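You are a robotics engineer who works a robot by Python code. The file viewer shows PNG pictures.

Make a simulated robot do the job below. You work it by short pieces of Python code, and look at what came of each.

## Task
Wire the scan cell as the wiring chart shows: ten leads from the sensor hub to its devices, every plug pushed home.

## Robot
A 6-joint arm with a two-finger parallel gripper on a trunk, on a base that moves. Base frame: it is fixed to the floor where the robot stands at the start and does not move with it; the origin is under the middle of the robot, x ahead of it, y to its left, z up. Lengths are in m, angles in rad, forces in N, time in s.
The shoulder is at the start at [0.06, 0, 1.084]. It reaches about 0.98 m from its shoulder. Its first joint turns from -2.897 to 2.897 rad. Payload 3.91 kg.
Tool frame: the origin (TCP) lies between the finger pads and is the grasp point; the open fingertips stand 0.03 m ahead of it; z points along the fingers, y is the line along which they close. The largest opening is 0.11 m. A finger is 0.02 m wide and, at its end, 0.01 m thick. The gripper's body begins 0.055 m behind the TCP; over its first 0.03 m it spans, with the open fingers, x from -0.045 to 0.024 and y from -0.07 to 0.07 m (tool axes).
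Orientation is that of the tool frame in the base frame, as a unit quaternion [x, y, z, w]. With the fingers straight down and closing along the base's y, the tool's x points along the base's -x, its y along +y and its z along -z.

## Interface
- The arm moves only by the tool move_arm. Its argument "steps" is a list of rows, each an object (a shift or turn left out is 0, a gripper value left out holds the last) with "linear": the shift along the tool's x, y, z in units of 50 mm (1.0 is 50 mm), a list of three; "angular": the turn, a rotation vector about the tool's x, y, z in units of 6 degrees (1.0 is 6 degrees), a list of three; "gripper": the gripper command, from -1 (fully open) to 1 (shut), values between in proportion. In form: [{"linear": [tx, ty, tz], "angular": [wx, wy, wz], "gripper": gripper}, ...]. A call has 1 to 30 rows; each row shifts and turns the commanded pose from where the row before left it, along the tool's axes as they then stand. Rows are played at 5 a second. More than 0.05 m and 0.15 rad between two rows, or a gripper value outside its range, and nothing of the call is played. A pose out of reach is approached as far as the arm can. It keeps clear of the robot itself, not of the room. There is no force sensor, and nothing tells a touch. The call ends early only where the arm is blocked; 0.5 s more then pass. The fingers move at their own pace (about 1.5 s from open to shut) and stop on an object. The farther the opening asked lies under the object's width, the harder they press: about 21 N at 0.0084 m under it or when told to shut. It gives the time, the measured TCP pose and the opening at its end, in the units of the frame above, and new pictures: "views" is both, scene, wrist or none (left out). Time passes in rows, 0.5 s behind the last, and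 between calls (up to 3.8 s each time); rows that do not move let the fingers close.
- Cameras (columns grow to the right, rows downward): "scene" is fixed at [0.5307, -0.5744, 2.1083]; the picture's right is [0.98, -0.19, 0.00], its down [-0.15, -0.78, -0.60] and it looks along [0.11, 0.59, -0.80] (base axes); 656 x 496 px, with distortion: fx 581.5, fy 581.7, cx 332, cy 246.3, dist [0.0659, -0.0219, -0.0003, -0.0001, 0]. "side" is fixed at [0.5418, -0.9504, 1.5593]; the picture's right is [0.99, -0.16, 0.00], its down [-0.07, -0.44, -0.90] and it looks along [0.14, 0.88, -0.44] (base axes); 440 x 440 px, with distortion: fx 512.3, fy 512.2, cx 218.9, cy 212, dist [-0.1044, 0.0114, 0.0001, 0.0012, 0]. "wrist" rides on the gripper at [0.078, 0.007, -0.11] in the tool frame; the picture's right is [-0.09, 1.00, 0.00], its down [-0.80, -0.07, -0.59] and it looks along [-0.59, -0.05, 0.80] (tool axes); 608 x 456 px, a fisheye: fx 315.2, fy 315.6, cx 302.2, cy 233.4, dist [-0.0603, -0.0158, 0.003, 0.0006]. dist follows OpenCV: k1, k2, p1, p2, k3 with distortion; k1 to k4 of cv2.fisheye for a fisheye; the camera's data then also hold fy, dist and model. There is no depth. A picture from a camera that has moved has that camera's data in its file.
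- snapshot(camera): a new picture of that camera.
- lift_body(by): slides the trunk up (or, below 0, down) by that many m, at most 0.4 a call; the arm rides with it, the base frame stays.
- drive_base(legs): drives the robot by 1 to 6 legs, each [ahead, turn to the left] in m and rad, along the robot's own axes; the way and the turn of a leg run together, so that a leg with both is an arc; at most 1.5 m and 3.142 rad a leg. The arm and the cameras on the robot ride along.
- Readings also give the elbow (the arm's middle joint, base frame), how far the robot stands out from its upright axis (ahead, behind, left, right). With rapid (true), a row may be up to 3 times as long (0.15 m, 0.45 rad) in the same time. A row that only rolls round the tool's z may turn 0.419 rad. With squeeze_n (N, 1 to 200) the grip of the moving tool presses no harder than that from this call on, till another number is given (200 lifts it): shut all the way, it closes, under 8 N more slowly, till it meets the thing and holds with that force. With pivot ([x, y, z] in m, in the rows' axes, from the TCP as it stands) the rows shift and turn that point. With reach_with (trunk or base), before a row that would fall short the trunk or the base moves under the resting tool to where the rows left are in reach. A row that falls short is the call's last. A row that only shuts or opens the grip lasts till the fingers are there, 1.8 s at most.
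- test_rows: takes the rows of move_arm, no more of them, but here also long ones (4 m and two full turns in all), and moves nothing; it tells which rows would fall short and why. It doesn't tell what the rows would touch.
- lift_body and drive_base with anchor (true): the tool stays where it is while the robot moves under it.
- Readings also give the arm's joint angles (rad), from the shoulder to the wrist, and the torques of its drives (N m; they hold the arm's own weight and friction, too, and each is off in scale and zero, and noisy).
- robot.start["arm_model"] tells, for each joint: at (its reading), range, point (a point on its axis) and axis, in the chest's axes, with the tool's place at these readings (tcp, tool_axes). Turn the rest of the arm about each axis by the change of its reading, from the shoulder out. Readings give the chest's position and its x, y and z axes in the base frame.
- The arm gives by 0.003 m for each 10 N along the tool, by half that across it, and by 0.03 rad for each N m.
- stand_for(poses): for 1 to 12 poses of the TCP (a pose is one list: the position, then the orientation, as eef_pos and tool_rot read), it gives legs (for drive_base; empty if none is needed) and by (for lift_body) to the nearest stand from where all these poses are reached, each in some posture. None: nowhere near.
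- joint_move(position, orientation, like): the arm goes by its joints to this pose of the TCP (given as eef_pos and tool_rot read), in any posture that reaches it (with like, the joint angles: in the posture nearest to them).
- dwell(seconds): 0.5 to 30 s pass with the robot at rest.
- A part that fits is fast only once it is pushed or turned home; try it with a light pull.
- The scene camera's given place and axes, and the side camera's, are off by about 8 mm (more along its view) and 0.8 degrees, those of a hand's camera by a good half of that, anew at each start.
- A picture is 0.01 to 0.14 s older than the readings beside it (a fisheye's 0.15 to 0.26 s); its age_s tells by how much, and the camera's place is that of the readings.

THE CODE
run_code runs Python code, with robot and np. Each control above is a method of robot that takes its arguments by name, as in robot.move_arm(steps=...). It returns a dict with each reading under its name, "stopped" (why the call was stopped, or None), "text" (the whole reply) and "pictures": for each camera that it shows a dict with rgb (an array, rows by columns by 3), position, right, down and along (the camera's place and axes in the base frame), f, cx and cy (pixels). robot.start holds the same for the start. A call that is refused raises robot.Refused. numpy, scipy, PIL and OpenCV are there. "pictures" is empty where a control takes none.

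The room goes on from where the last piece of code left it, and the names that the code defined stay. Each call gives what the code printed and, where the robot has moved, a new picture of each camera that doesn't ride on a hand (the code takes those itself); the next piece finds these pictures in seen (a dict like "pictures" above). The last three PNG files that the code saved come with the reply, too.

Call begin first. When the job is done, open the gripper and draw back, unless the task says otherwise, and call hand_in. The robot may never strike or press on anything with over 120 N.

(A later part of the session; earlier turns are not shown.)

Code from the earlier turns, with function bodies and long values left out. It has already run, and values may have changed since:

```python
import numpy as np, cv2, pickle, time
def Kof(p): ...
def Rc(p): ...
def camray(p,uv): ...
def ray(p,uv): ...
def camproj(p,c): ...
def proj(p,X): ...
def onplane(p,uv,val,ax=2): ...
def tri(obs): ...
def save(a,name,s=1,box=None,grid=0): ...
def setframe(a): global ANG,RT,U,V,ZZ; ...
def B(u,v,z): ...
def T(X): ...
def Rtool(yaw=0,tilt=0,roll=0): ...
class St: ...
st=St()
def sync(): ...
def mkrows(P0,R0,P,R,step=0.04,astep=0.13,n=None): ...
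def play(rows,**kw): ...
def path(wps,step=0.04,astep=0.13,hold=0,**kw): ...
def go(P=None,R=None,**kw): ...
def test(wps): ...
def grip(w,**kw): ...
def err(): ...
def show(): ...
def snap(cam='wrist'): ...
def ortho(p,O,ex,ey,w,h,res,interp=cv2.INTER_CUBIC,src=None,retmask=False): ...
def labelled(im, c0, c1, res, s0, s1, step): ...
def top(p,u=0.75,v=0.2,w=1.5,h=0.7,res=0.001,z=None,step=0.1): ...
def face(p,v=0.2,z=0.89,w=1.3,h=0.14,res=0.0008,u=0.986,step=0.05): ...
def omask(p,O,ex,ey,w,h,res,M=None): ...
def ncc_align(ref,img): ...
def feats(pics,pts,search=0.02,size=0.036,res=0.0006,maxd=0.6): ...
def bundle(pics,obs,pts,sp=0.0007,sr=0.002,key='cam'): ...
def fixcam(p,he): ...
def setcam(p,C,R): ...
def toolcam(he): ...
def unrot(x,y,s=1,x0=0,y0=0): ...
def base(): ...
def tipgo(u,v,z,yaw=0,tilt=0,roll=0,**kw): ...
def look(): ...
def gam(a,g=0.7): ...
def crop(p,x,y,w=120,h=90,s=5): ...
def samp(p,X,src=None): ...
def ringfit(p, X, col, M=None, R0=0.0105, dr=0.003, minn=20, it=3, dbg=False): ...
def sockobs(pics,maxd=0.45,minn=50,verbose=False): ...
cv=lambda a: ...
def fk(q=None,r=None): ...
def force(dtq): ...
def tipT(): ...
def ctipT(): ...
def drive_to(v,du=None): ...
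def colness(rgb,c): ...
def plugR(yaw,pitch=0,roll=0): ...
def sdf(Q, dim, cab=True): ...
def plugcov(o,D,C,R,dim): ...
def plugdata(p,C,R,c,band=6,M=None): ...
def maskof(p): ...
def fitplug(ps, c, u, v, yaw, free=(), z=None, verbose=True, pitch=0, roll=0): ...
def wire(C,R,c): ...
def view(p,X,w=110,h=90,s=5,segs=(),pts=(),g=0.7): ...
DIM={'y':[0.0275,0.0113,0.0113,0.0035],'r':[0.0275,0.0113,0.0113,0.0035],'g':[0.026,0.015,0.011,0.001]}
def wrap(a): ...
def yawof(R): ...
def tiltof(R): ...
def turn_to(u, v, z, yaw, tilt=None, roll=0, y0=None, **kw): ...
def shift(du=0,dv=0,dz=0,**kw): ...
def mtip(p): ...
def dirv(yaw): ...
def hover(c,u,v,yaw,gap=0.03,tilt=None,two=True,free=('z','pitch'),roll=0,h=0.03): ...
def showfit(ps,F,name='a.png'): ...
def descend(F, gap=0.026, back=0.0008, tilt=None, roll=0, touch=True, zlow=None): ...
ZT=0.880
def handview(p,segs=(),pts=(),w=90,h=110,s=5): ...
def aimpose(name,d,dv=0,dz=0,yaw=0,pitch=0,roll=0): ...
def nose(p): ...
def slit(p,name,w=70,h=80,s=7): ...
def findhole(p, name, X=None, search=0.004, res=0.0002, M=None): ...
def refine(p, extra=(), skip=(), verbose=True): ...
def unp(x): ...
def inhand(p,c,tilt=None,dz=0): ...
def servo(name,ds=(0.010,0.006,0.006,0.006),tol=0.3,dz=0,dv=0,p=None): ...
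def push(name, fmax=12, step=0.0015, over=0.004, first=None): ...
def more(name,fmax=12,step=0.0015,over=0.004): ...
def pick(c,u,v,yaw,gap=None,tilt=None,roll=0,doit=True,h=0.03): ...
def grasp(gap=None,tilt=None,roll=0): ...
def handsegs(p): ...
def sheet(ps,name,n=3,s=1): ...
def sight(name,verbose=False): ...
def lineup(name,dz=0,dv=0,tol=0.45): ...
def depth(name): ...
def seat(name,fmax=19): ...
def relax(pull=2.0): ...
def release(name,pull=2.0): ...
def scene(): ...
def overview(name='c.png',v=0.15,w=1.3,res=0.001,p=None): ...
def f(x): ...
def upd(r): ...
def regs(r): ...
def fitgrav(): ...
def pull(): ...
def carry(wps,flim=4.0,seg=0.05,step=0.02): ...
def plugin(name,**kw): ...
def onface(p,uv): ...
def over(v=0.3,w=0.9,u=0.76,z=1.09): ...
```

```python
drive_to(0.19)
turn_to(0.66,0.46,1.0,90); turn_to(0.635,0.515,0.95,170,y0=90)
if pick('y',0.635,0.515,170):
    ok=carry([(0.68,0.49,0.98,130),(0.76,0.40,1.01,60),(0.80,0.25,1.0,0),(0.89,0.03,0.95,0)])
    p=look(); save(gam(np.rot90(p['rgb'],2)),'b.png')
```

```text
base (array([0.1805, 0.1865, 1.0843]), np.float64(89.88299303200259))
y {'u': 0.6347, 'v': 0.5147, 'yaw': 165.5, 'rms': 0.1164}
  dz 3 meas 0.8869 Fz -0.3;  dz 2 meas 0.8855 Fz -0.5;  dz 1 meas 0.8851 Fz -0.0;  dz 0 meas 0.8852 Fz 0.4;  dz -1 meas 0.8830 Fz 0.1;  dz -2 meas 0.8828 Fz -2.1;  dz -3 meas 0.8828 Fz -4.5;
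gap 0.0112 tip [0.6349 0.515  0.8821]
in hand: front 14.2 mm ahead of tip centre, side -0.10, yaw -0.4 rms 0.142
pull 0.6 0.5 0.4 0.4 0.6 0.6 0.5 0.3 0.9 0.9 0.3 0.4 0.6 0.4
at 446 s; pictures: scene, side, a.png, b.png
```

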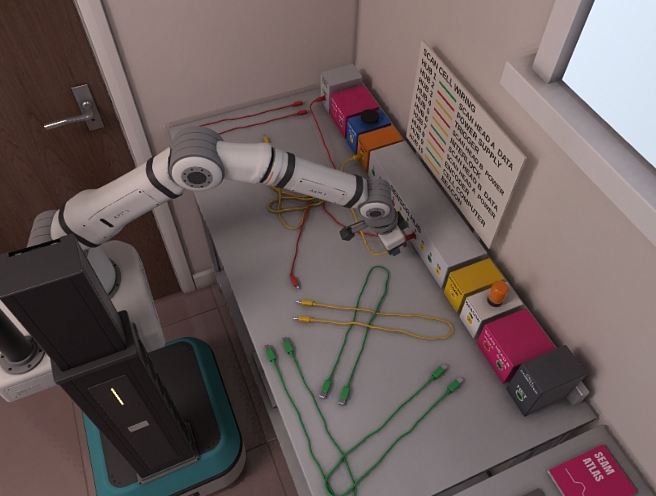

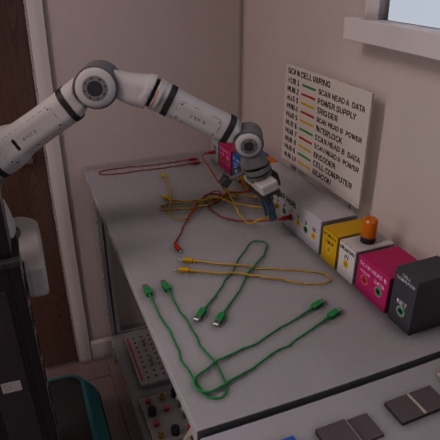

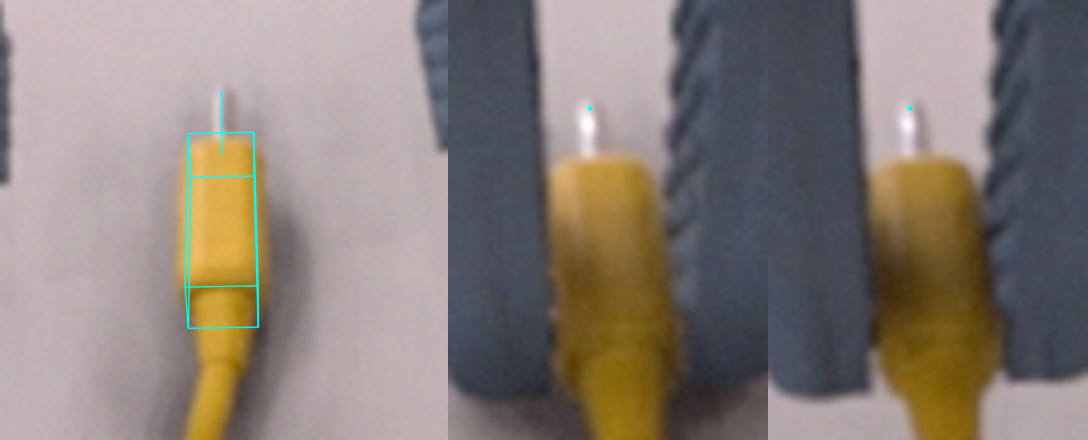

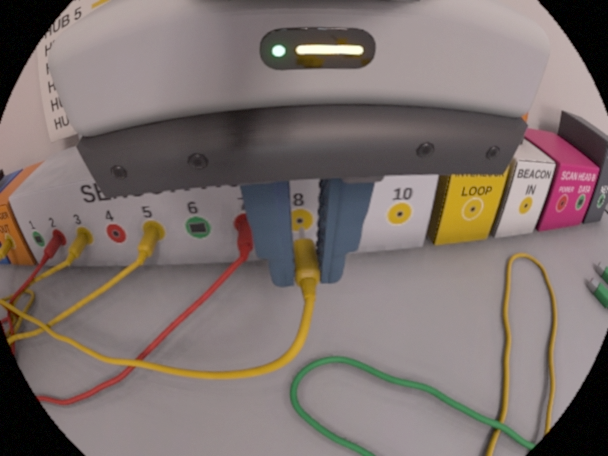

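```python
if plugin('H8'): p=over()
```

```text
q 0.99 e [-14.4  -0.3   2.2] ang [0.  0.  0.1]  q 0.99 e [-9.8  0.5 -1.2] ang [-0.   0.1  0.1]  q 0.97 e [-6.3 -0.  -0.4] ang [-0.   0.   0.1]
  -2>-1.5 F-1 | 0>-0.9 F-0 | 1>0.1 F0 | 3>1.9 F1 | 4>3.1 F3 | 6>3.4 F4 | 7>6.0 F2 | 9>6.6 F3 | 10>7.3 F5 | 12>7.8 F7 | 14>7.6 F8 | 15>11.9 F8 | 16>12.0 F8 | 18>14.3 F9 | 20>14.3 F10 | 21>14.5 F15 | 22>14.5 F17 | 24>14.7 F21
  depth [13.31 -0.03 -0.11] F [21.3 -2.9 -0.4]
  easing F 18 15 11 4 3 2 0 -4
  depth under pull [13.33  0.05 -0.01]
at 471 s; pictures: scene, side, b.png, c.png
```

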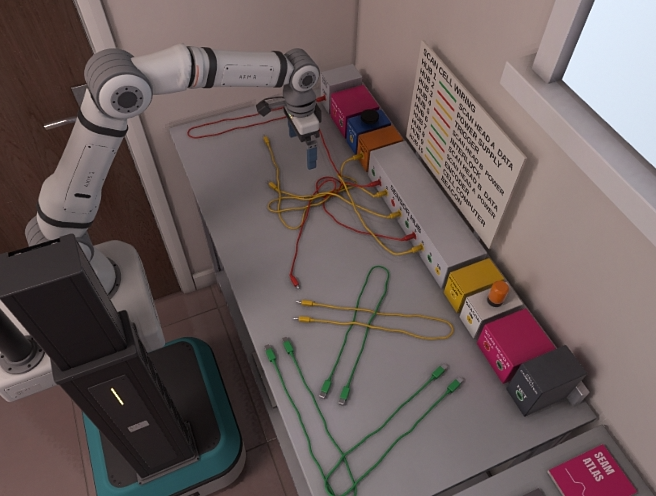

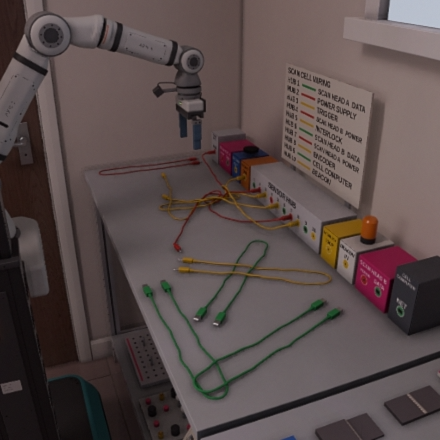

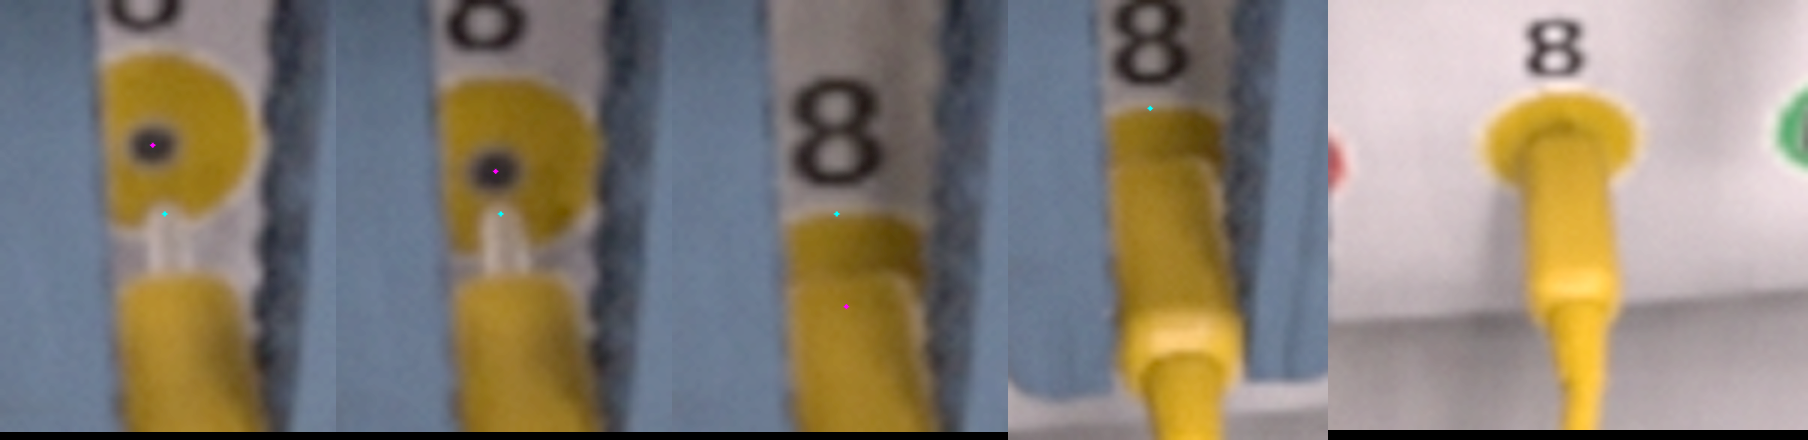

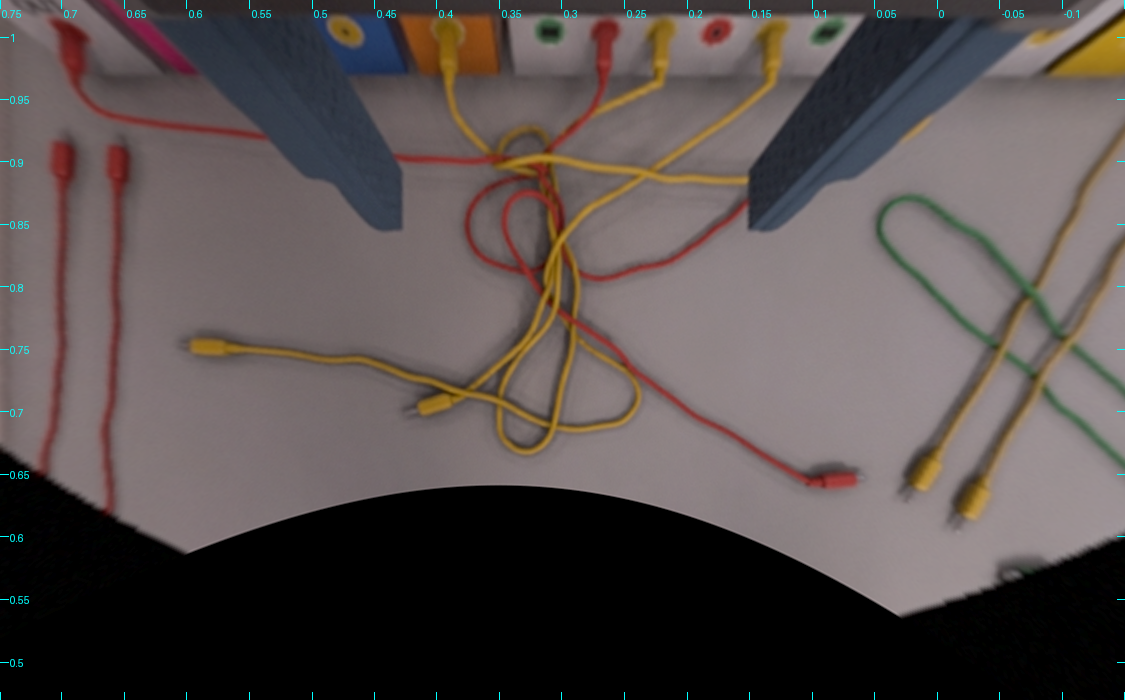

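```python
def putdown(u,v,yaw):
    c=st.h['c'];turn_to(u,v,ZT+0.02,yaw,step=0.015,hold=1);dz=tipT()[2]-(ZT+0.0045);shift(dz=-dz,step=0.005,hold=1)
    grip(DIM[c][1]+0.012);shift(dz=0.04,step=0.015);st.free=True
drive_to(0.36)
turn_to(0.75,0.56,0.98,88)
if pick('y',0.752,0.583,88):
    if carry([(0.73,0.55,0.98,88),(0.63,0.50,0.97,88),(0.58,0.51,0.92,88)]):
        putdown(0.58,0.51,88)
        turn_to(0.69,0.42,0.95,105)
        pick('y',0.705,0.402,108,doit=False)
```

```text
base (array([0.1816, 0.3607, 1.0831]), np.float64(89.90788466389876))
y {'u': 0.7515, 'v': 0.5806, 'yaw': 86.4, 'rms': 0.1227}
  dz 3 meas 0.8884 Fz -0.7;  dz 2 meas 0.8872 Fz 0.1;  dz 1 meas 0.8856 Fz 1.3;  dz 0 meas 0.8862 Fz -0.5;  dz -1 meas 0.8862 Fz 0.1;  dz -2 meas 0.8835 Fz -0.5;  dz -3 meas 0.8837 Fz -1.7;  dz -4 meas 0.8837 Fz -5.4;
gap 0.0111 tip [0.7522 0.5798 0.8824]
in hand: front 14.3 mm ahead of tip centre, side -0.48, yaw -1.1 rms 0.146
pull 0.5 0.8 0.9 0.3 0.6 0.8 0.4
<string>:37: RuntimeWarning: invalid value encountered in divide
y {'u': 0.7034, 'v': 0.4063, 'yaw': 110.0, 'rms': 0.5492}
not gripping
at 501 s; pictures: scene, side, a.png
```

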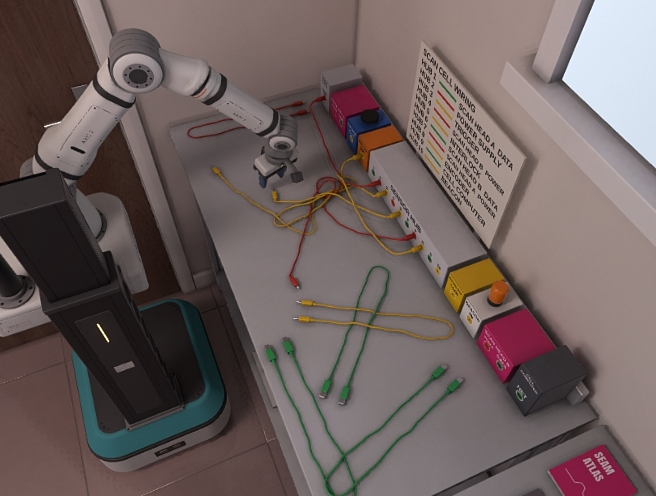

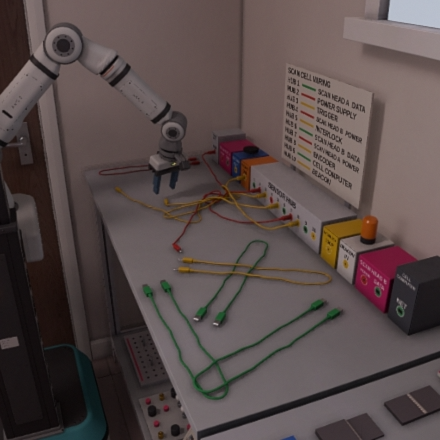

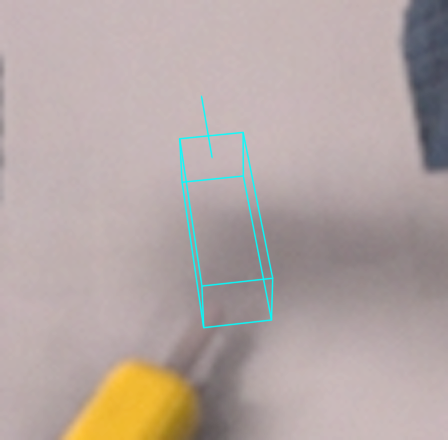

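```python
turn_to(0.72,0.37,0.98,30,5); grip(0.11); tipgo(0.75,0.35,1.0,0,0,hold=2); p=look()
save(gam(top(p,u=0.72,v=0.35,w=0.4,h=0.3,res=0.0005,z=ZT+0.006,step=0.02)),'a.png')
```

```text
at 507 s; pictures: scene, side, a.png
```

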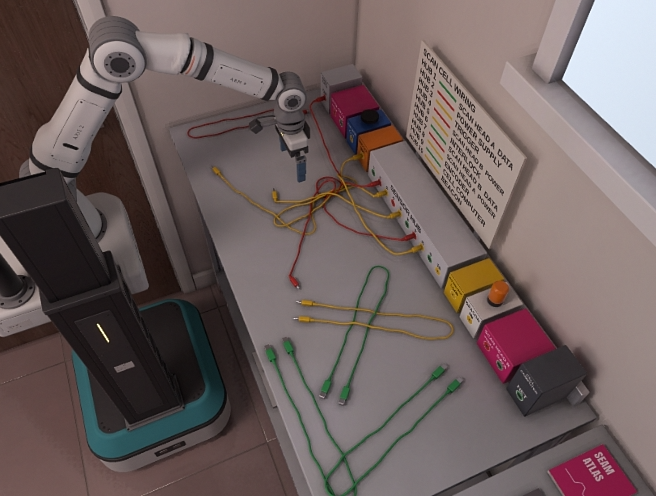

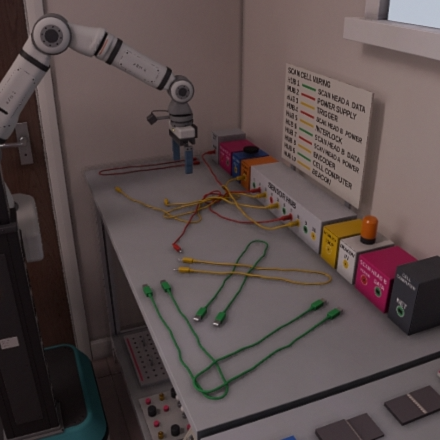

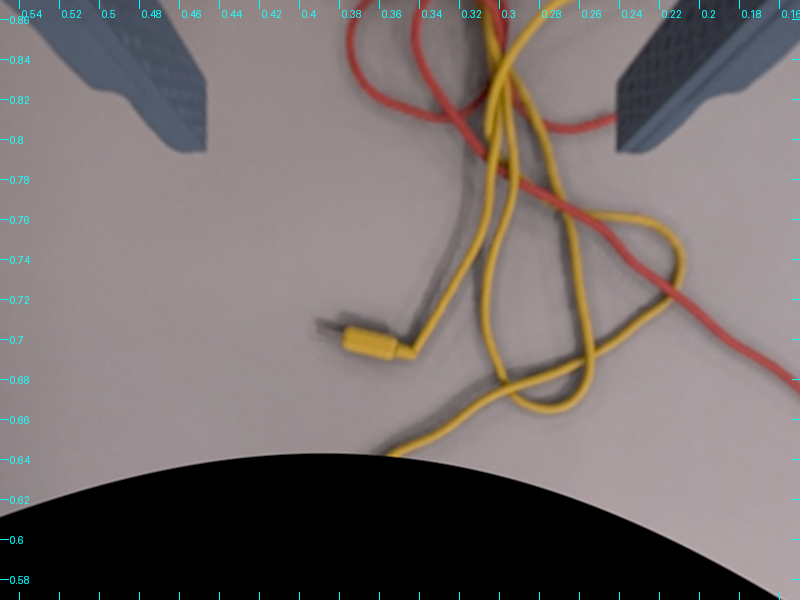

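```python
turn_to(0.70,0.365,0.95,75)
if pick('y',0.699,0.365,75):
    ok=carry([(0.64,0.345,0.915,90)],seg=0.015,step=0.008)
    if ok: ok=carry([(0.70,0.40,0.95,70),(0.80,0.45,0.96,30),(0.895,0.457,0.945,0)])
    p=look(); save(gam(np.rot90(p['rgb'],2)),'b.png')
```

```text
y {'u': 0.6979, 'v': 0.3639, 'yaw': 76.2, 'rms': 0.1332}
  dz 3 meas 0.8843 Fz -0.5;  dz 2 meas 0.8844 Fz -1.0;  dz 1 meas 0.8831 Fz -0.6;  dz 0 meas 0.8838 Fz -1.1;  dz -1 meas 0.8838 Fz -4.3;
gap 0.0111 tip [0.6998 0.3632 0.8836]
in hand: front 15.2 mm ahead of tip centre, side -0.48, yaw -1.3 rms 0.169
pull 0.8 0.9 1.1 1.1 1.2
pull 0.2 0.3 0.2 0.3 0.6 0.3 0.2
at 531 s; pictures: scene, side, a.png, b.png
```

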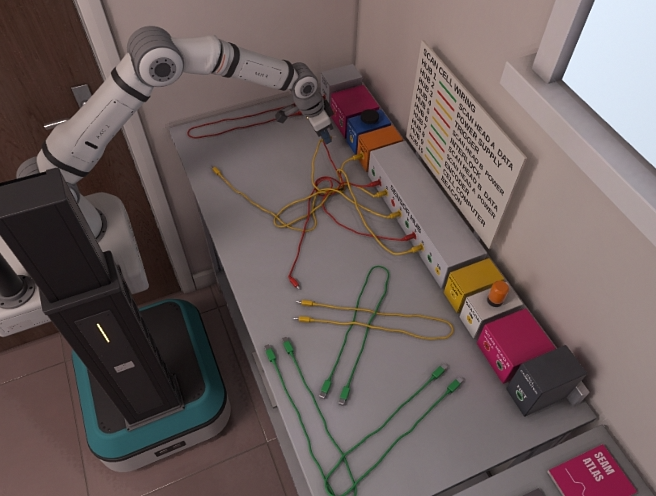

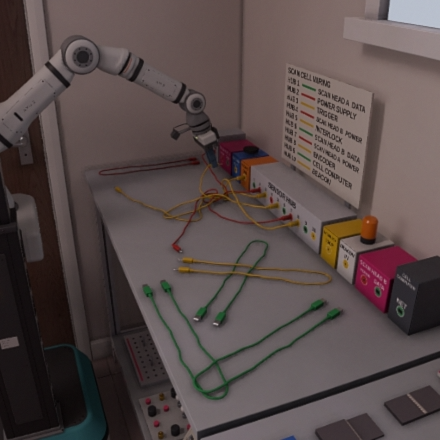

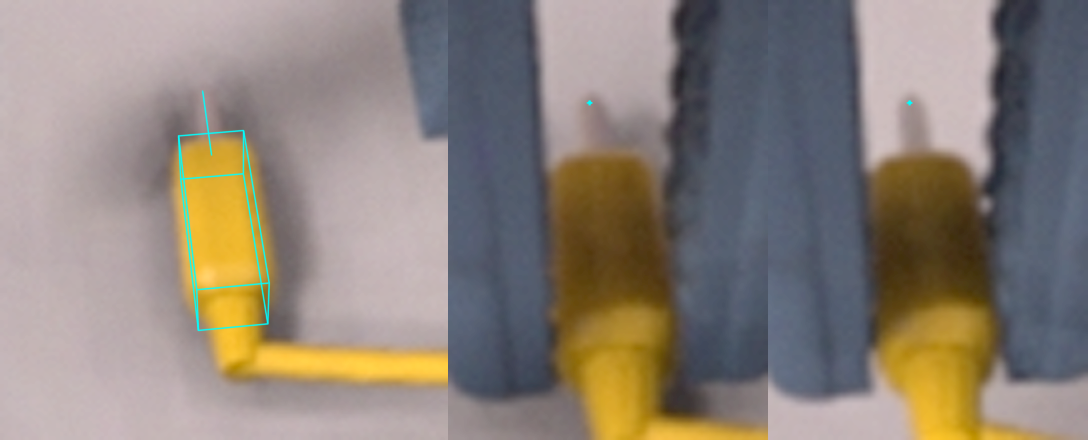

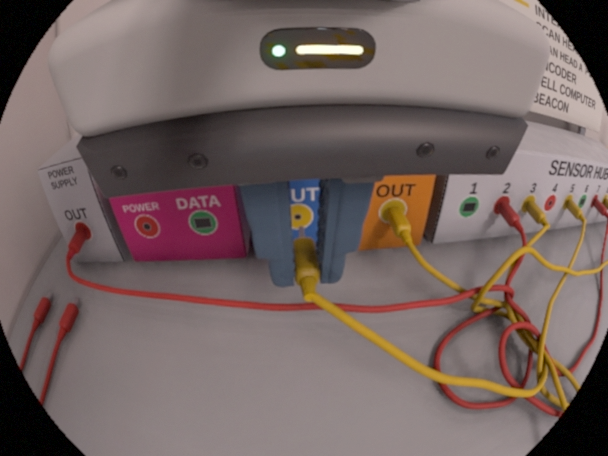

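```python
if plugin('ENC'):
    p=over(v=0.25)
```

```text
q 0.98 e [-16.4   1.1   0.1] ang [ 0.2  0.1 -0.1]  q 0.96 e [-9.2 -1.   0.3] ang [ 0.2  0.2 -0.1]  q 0.94 e [-6.9 -0.  -0.2] ang [ 0.2  0.2 -0.1]
  -2>-1.1 F-0 | 0>-0.6 F-0 | 2>2.1 F1 | 3>3.6 F2 | 5>4.0 F3 | 6>6.0 F3 | 8>8.1 F3 | 9>8.6 F5 | 11>8.5 F7 | 12>10.2 F9 | 14>10.4 F10 | 15>12.2 F8 | 17>13.8 F8 | 18>13.1 F13 | 20>13.2 F16 | 21>13.3 F18 | 23>13.5 F21
  depth [13.63  0.08 -0.34] F [21.   1.4 -0.7]
  easing F 18 13 9 2 0 0 -3
  depth under pull [13.69  0.07 -0.28]
at 557 s; pictures: scene, side, b.png, c.png
```

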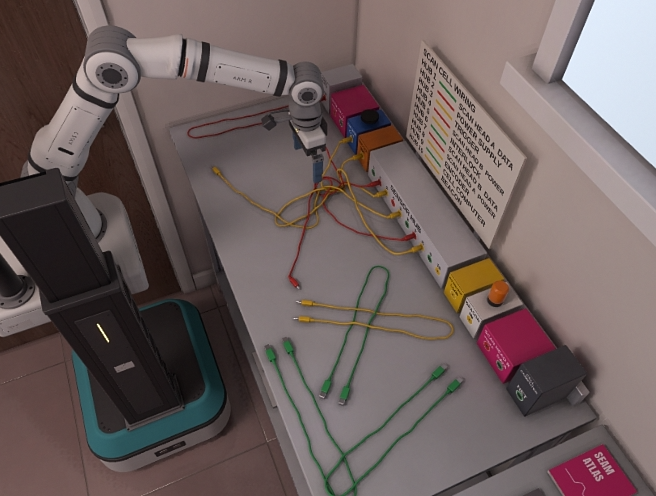

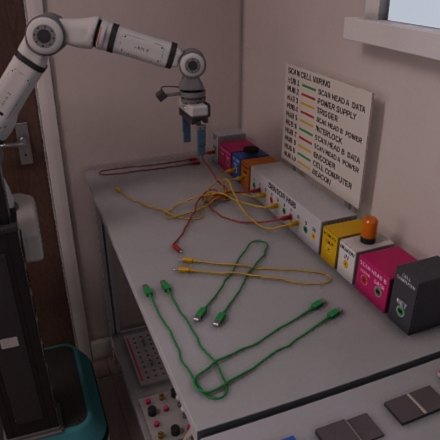

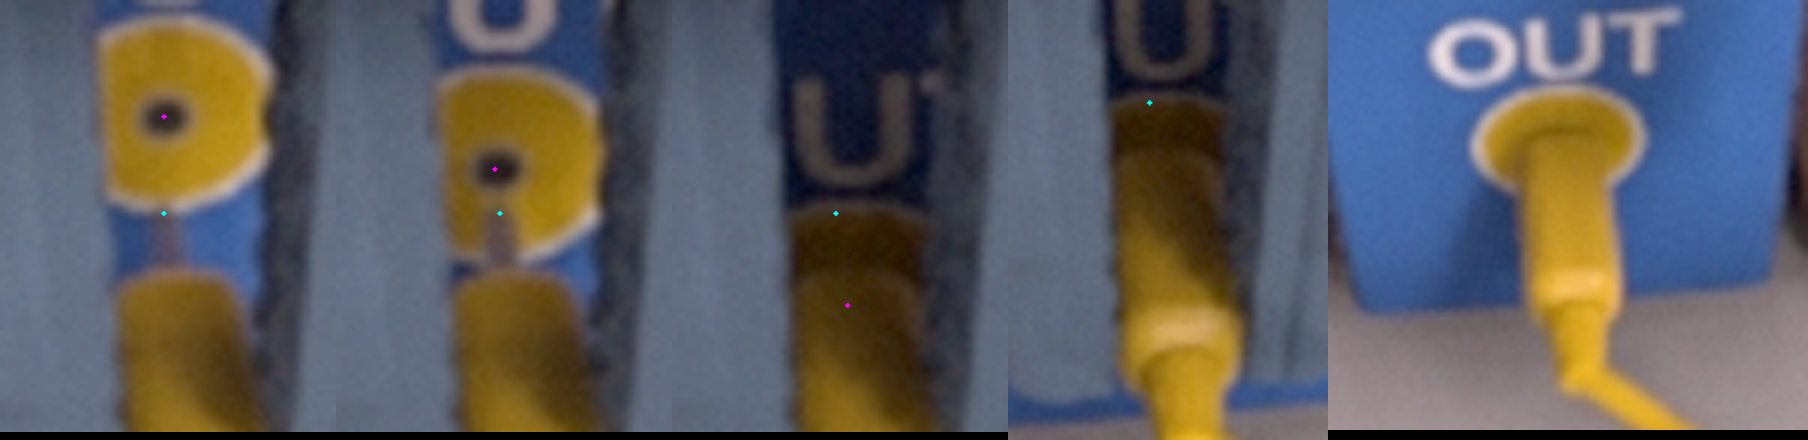

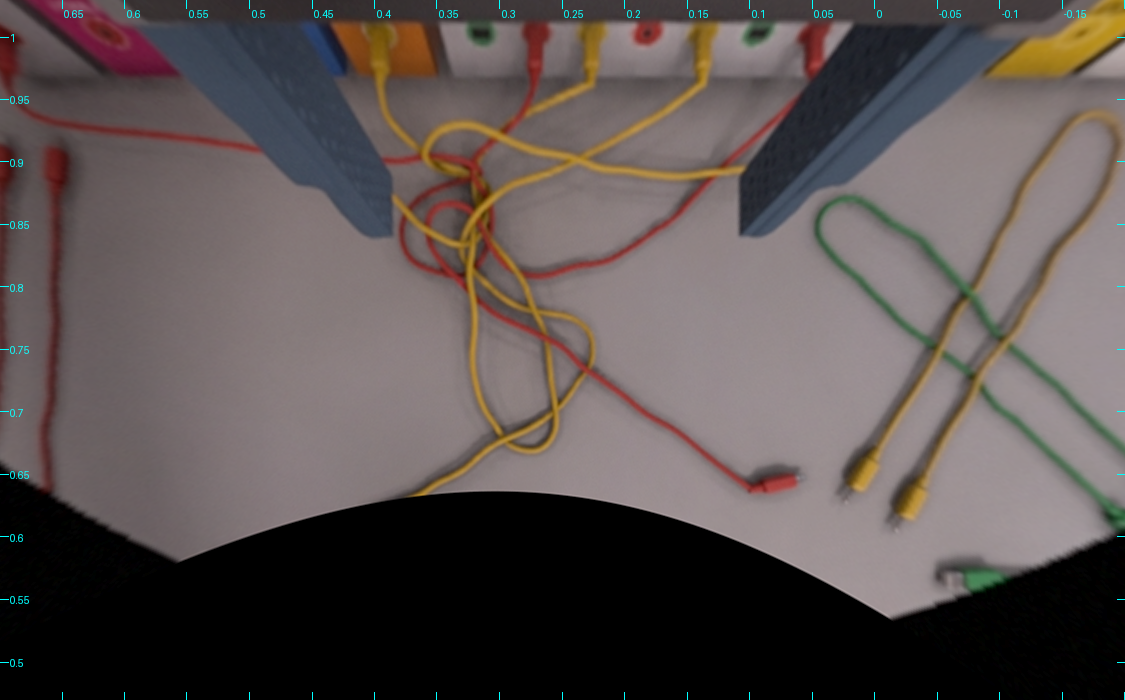

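```python
turn_to(0.65,0.10,0.97,-78)
if pick('r',0.643,0.075,-78):
    ok=carry([(0.61,0.035,0.925,-100)],seg=0.015,step=0.008)
    if ok: ok=carry([(0.66,0.15,1.0,-50),(0.74,0.35,1.02,0),(0.84,0.52,0.97,0),(0.895,0.58,0.945,0)])
    p=look(); save(gam(np.rot90(p['rgb'],2)),'b.png')
```

```text
r {'u': 0.6421, 'v': 0.0774, 'yaw': -76.6, 'rms': 0.1352}
  dz 3 meas 0.8869 Fz 0.1;  dz 2 meas 0.8858 Fz 0.4;  dz 1 meas 0.8861 Fz 1.0;  dz 0 meas 0.8836 Fz 0.5;  dz -1 meas 0.8831 Fz -1.0;  dz -2 meas 0.8832 Fz -3.4;
gap 0.0109 tip [0.6419 0.0779 0.8825]
in hand: front 13.6 mm ahead of tip centre, side -0.29, yaw -0.2 rms 0.146
pull 0.7 0.6 0.4 0.7
pull 0.5 0.4 0.3 0.7 1.0 0.4 0.6 0.0 0.4 0.2 0.5 0.1 0.3 0.3 0.5
at 590 s; pictures: scene, side, a.png, b.png
```

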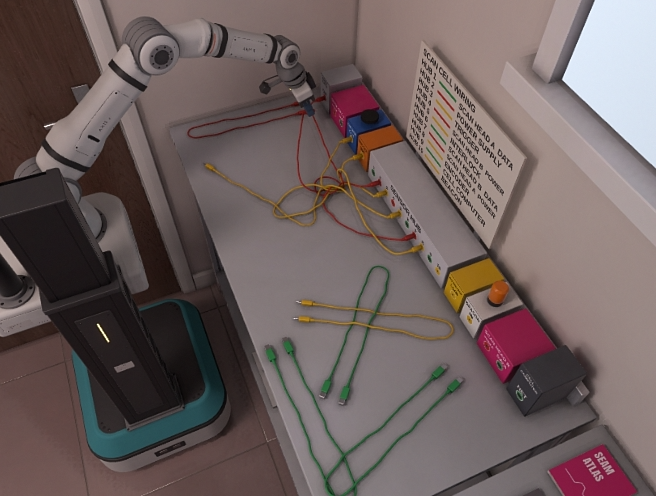

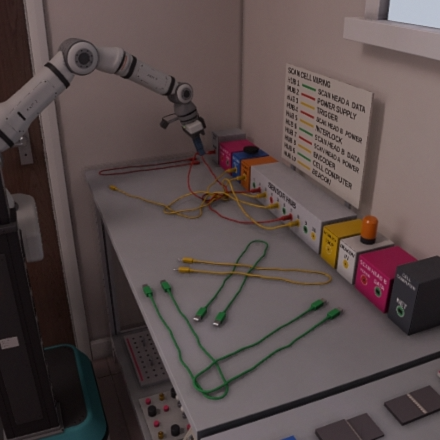

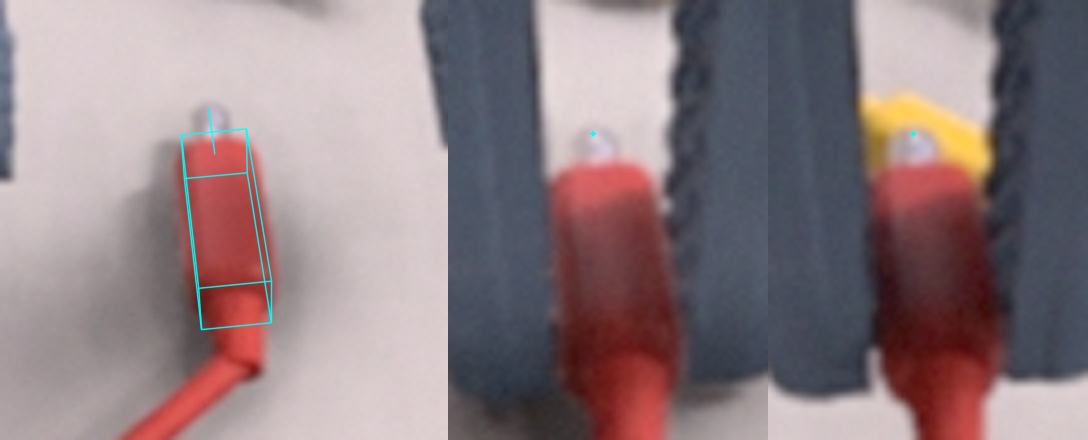

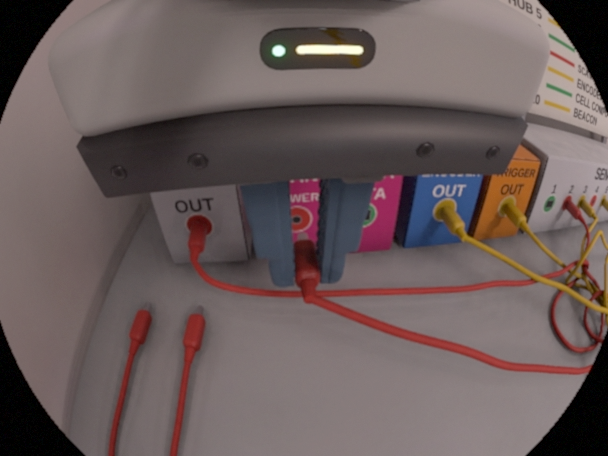

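```python
if plugin('APW'):
    p=over(v=0.35,u=0.73)
```

```text
q 0.97 e [-15.4  -2.2   0.2] ang [-0.   0.1 -0. ]  q 0.92 e [-8.4 -0.1 -0.5] ang [-0.   0.1  0. ]  q 0.91 e [-7.   0.2  0.2] ang [0. 0. 0.]
  -1>-3.1 F0 | 0>-2.0 F0 | 2>-0.3 F0 | 3>0.5 F1 | 5>1.9 F2 | 6>2.6 F4 | 8>4.5 F5 | 9>5.2 F8 | 11>3.8 F10 | 12>8.1 F9 | 14>9.4 F9 | 15>10.3 F10 | 17>10.3 F13 | 18>10.4 F15 | 20>10.5 F20
  depth [ 9.95  0.01 -0.15] F [19.7  2.6 -0.1]
  easing F 17 14 7 5 2 2 0 -2 -3
  depth under pull [9.48 0.22 0.32]
at 613 s; pictures: scene, side, b.png, c.png
```

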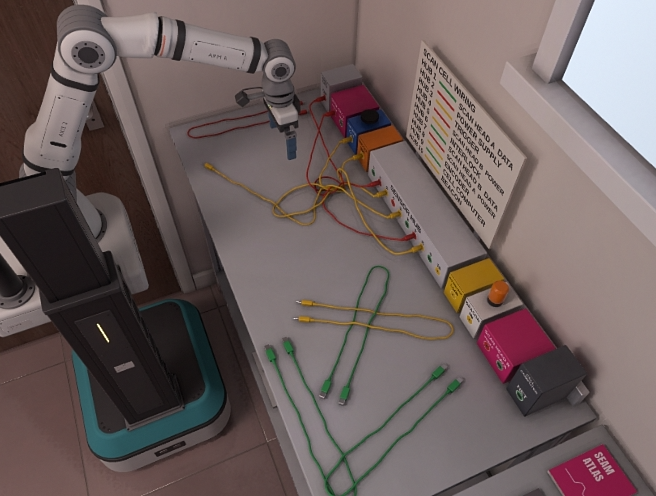

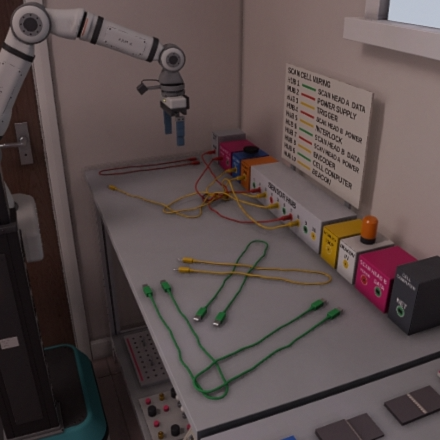

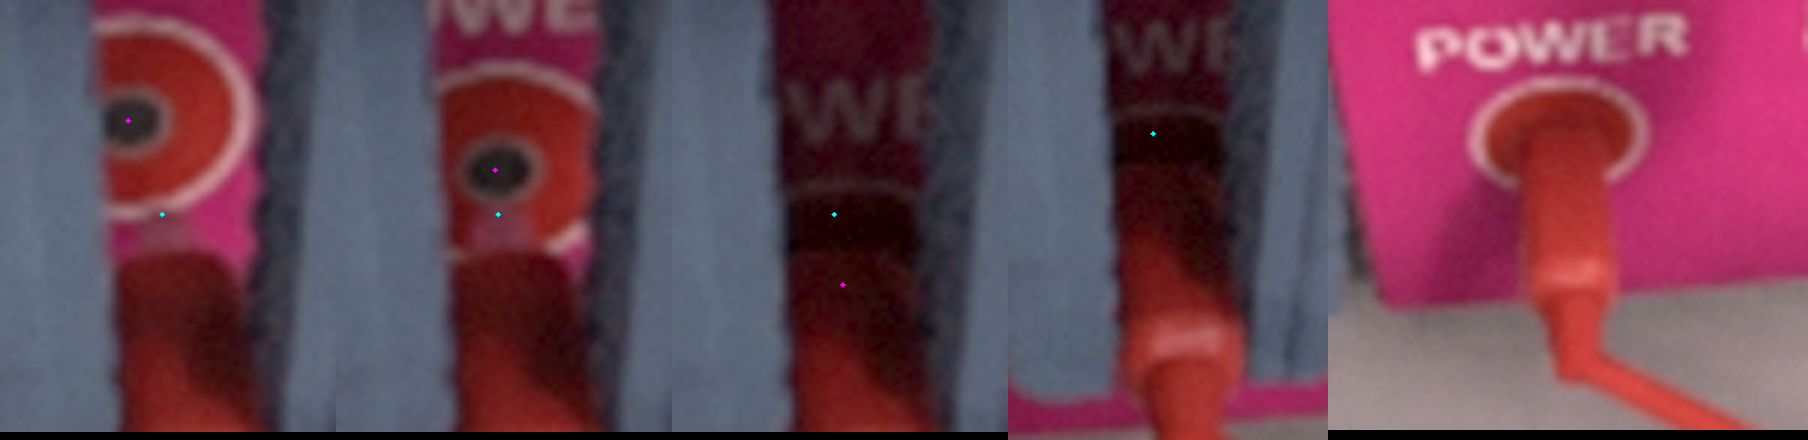

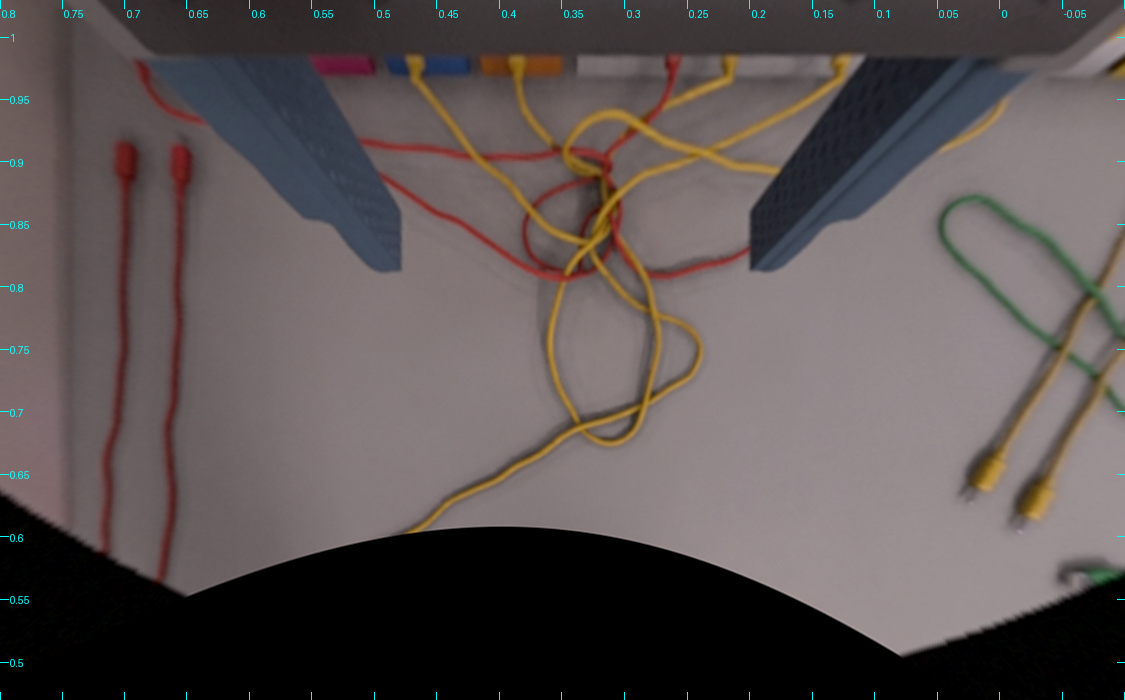

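```python
tipgo(0.72,0.40,1.06,0,0)
drive_to(-0.20)
tipgo(0.76,-0.17,1.10,0,0,hold=2); p=look(); overview(p=p,v=-0.15,w=0.8,res=0.0008)
turn_to(0.59,-0.36,0.97,-40,0,hold=2); q=look(); save(gam(top(q,u=0.57,v=-0.38,w=0.2,h=0.16,res=0.0003,z=ZT+0.004,step=0.02)),'a.png'); show()
```

```text
base (array([ 0.1822, -0.1823,  1.0832]), np.float64(90.74319447848657))
t 621.7 TCP(T) [ 0.5857 -0.3621  0.9956] err mm [-4.3 -2.1 -4.4] deg [ 0.36 -0.05  0.1 ] gap 0.1101 q [2.122 0.387 0.    1.986 0.009 0.771 0.152] tq [ -0.47 -15.32  -0.24  -6.52   0.     0.15   0.04]
at 622 s; pictures: scene, side, c.png, a.png
```

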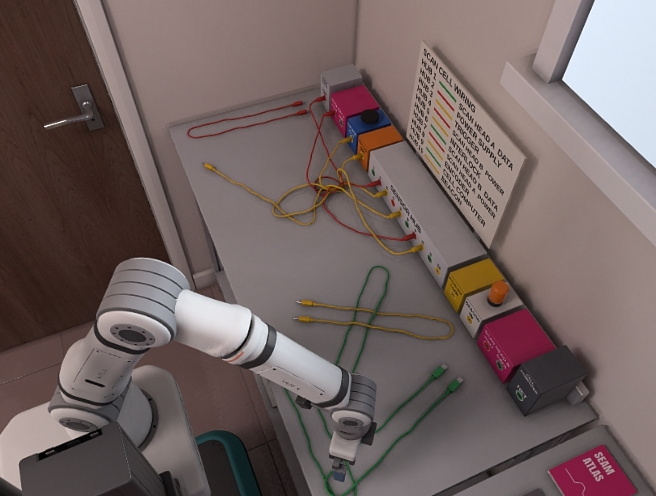

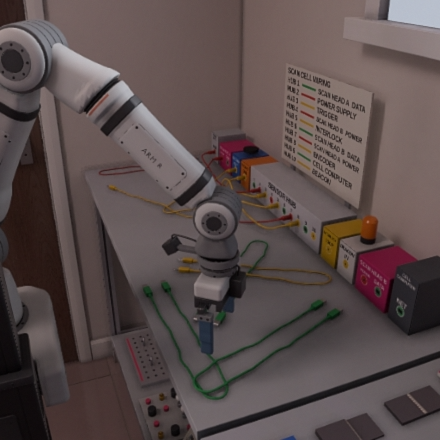

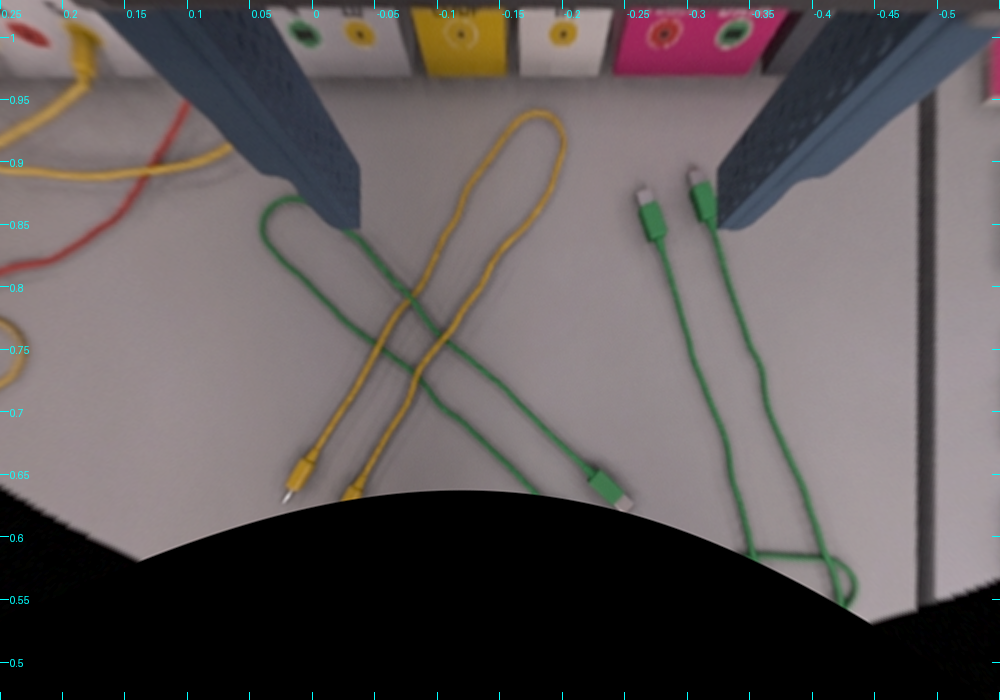

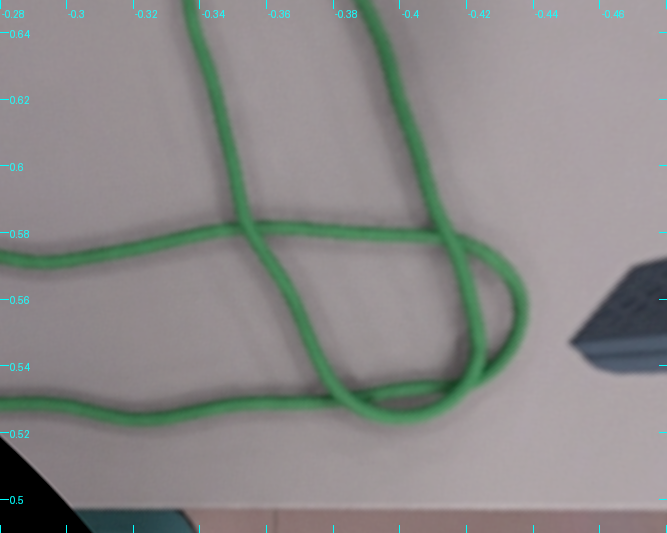

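```python
ims=[]
for a in [(0.585,-0.39,0.905,0,0),(0.555,-0.41,0.905,-90,5)]:
    turn_to(a[0],a[1],0.94,*a[3:]); turn_to(*a,hold=2); q=look(); ims.append(top(q,u=0.555,v=-0.39,w=0.11,h=0.09,res=0.00014,z=ZT+0.004,step=0.02))
turn_to(0.6,-0.35,0.98,-60,5)
im=np.hstack(ims).astype(float); save(np.clip((im-30)*1.9,0,255).astype(np.uint8),'a.png')
```

```text
at 630 s; pictures: scene, side, a.png
```

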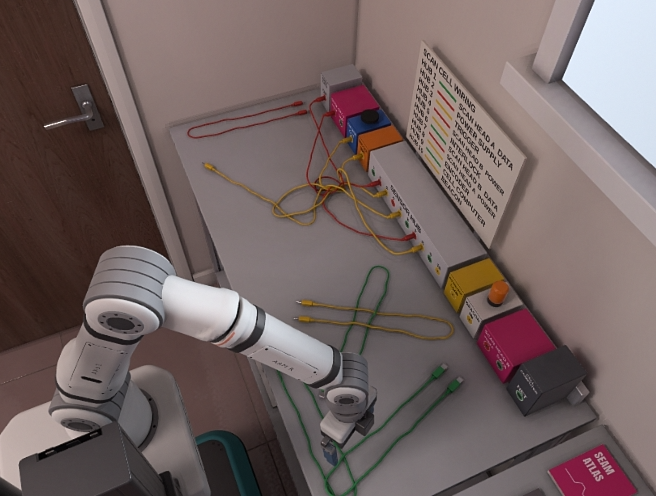

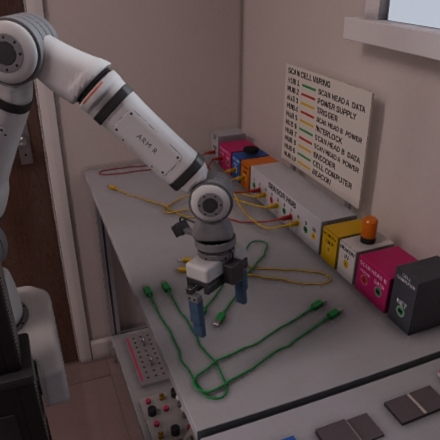

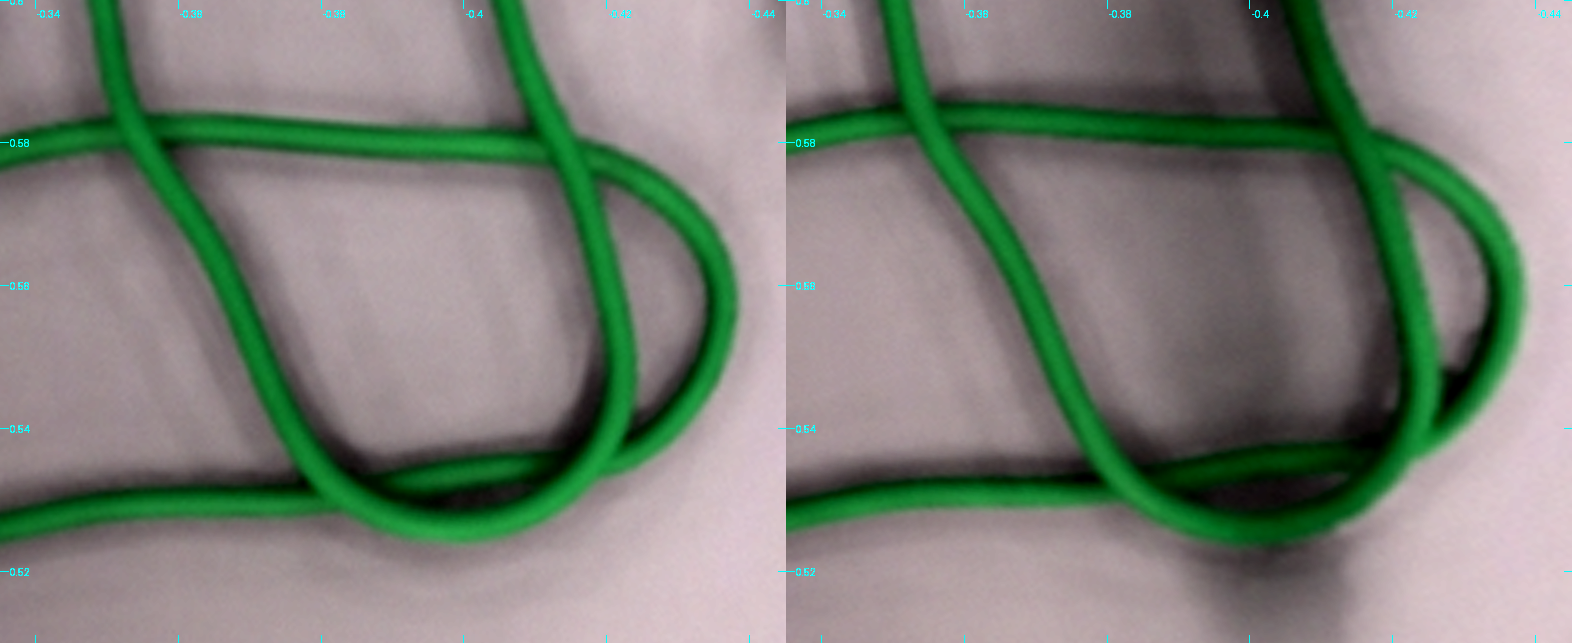

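```python
drive_to(-0.26)
turn_to(0.84,-0.32,0.97,17)
if pick('g',0.872,-0.313,17):
    if carry([(0.88,-0.36,0.94,5),(0.895,-0.394,0.94,0)]):
        p=lineup('NET'); st.im2.append(handsegs(p)); sheet(st.im2,'b.png',3)
```

```text
base (array([ 0.1841, -0.2594,  1.0837]), np.float64(90.3012703139362))
g {'u': 0.8672, 'v': -0.3132, 'yaw': 18.6, 'rms': 0.1106}
  dz 3 meas 0.8850 Fz 1.3;  dz 2 meas 0.8853 Fz -0.2;  dz 1 meas 0.8828 Fz 1.4;  dz 0 meas 0.8823 Fz -1.0;  dz -1 meas 0.8823 Fz -4.0;
gap 0.0141 tip [ 0.8667 -0.3148  0.8826]
in hand: front 13.7 mm ahead of tip centre, side 0.73, yaw 1.1 rms 0.158
pull 0.1 0.1 0.0
  q 0.96 e [-13.3  -0.2   0. ] ang [0.1 0.  0.2]  q 0.96 e [-10.3   0.4  -0.5] ang [-0.  -0.1  0.2]  q 0.81 e [-6.9  0.  -2.2] ang [-0.2 -0.   0.5]  q 0.71 e [-7.3 -0.1  1.1] ang [-0.1  0.   0.3]  q 0.73 e [-8.3  0.   1.1] ang [-0.1 -0.   0.3]  q 0.79 e [-7.5  0.8 -1.7] ang [-0.2  0.   0.6]  q 0.74 e [-8.1 -0.4  1.3] ang [-0.1  0.   0.2]
at 655 s; pictures: scene, side, a.png, b.png
```

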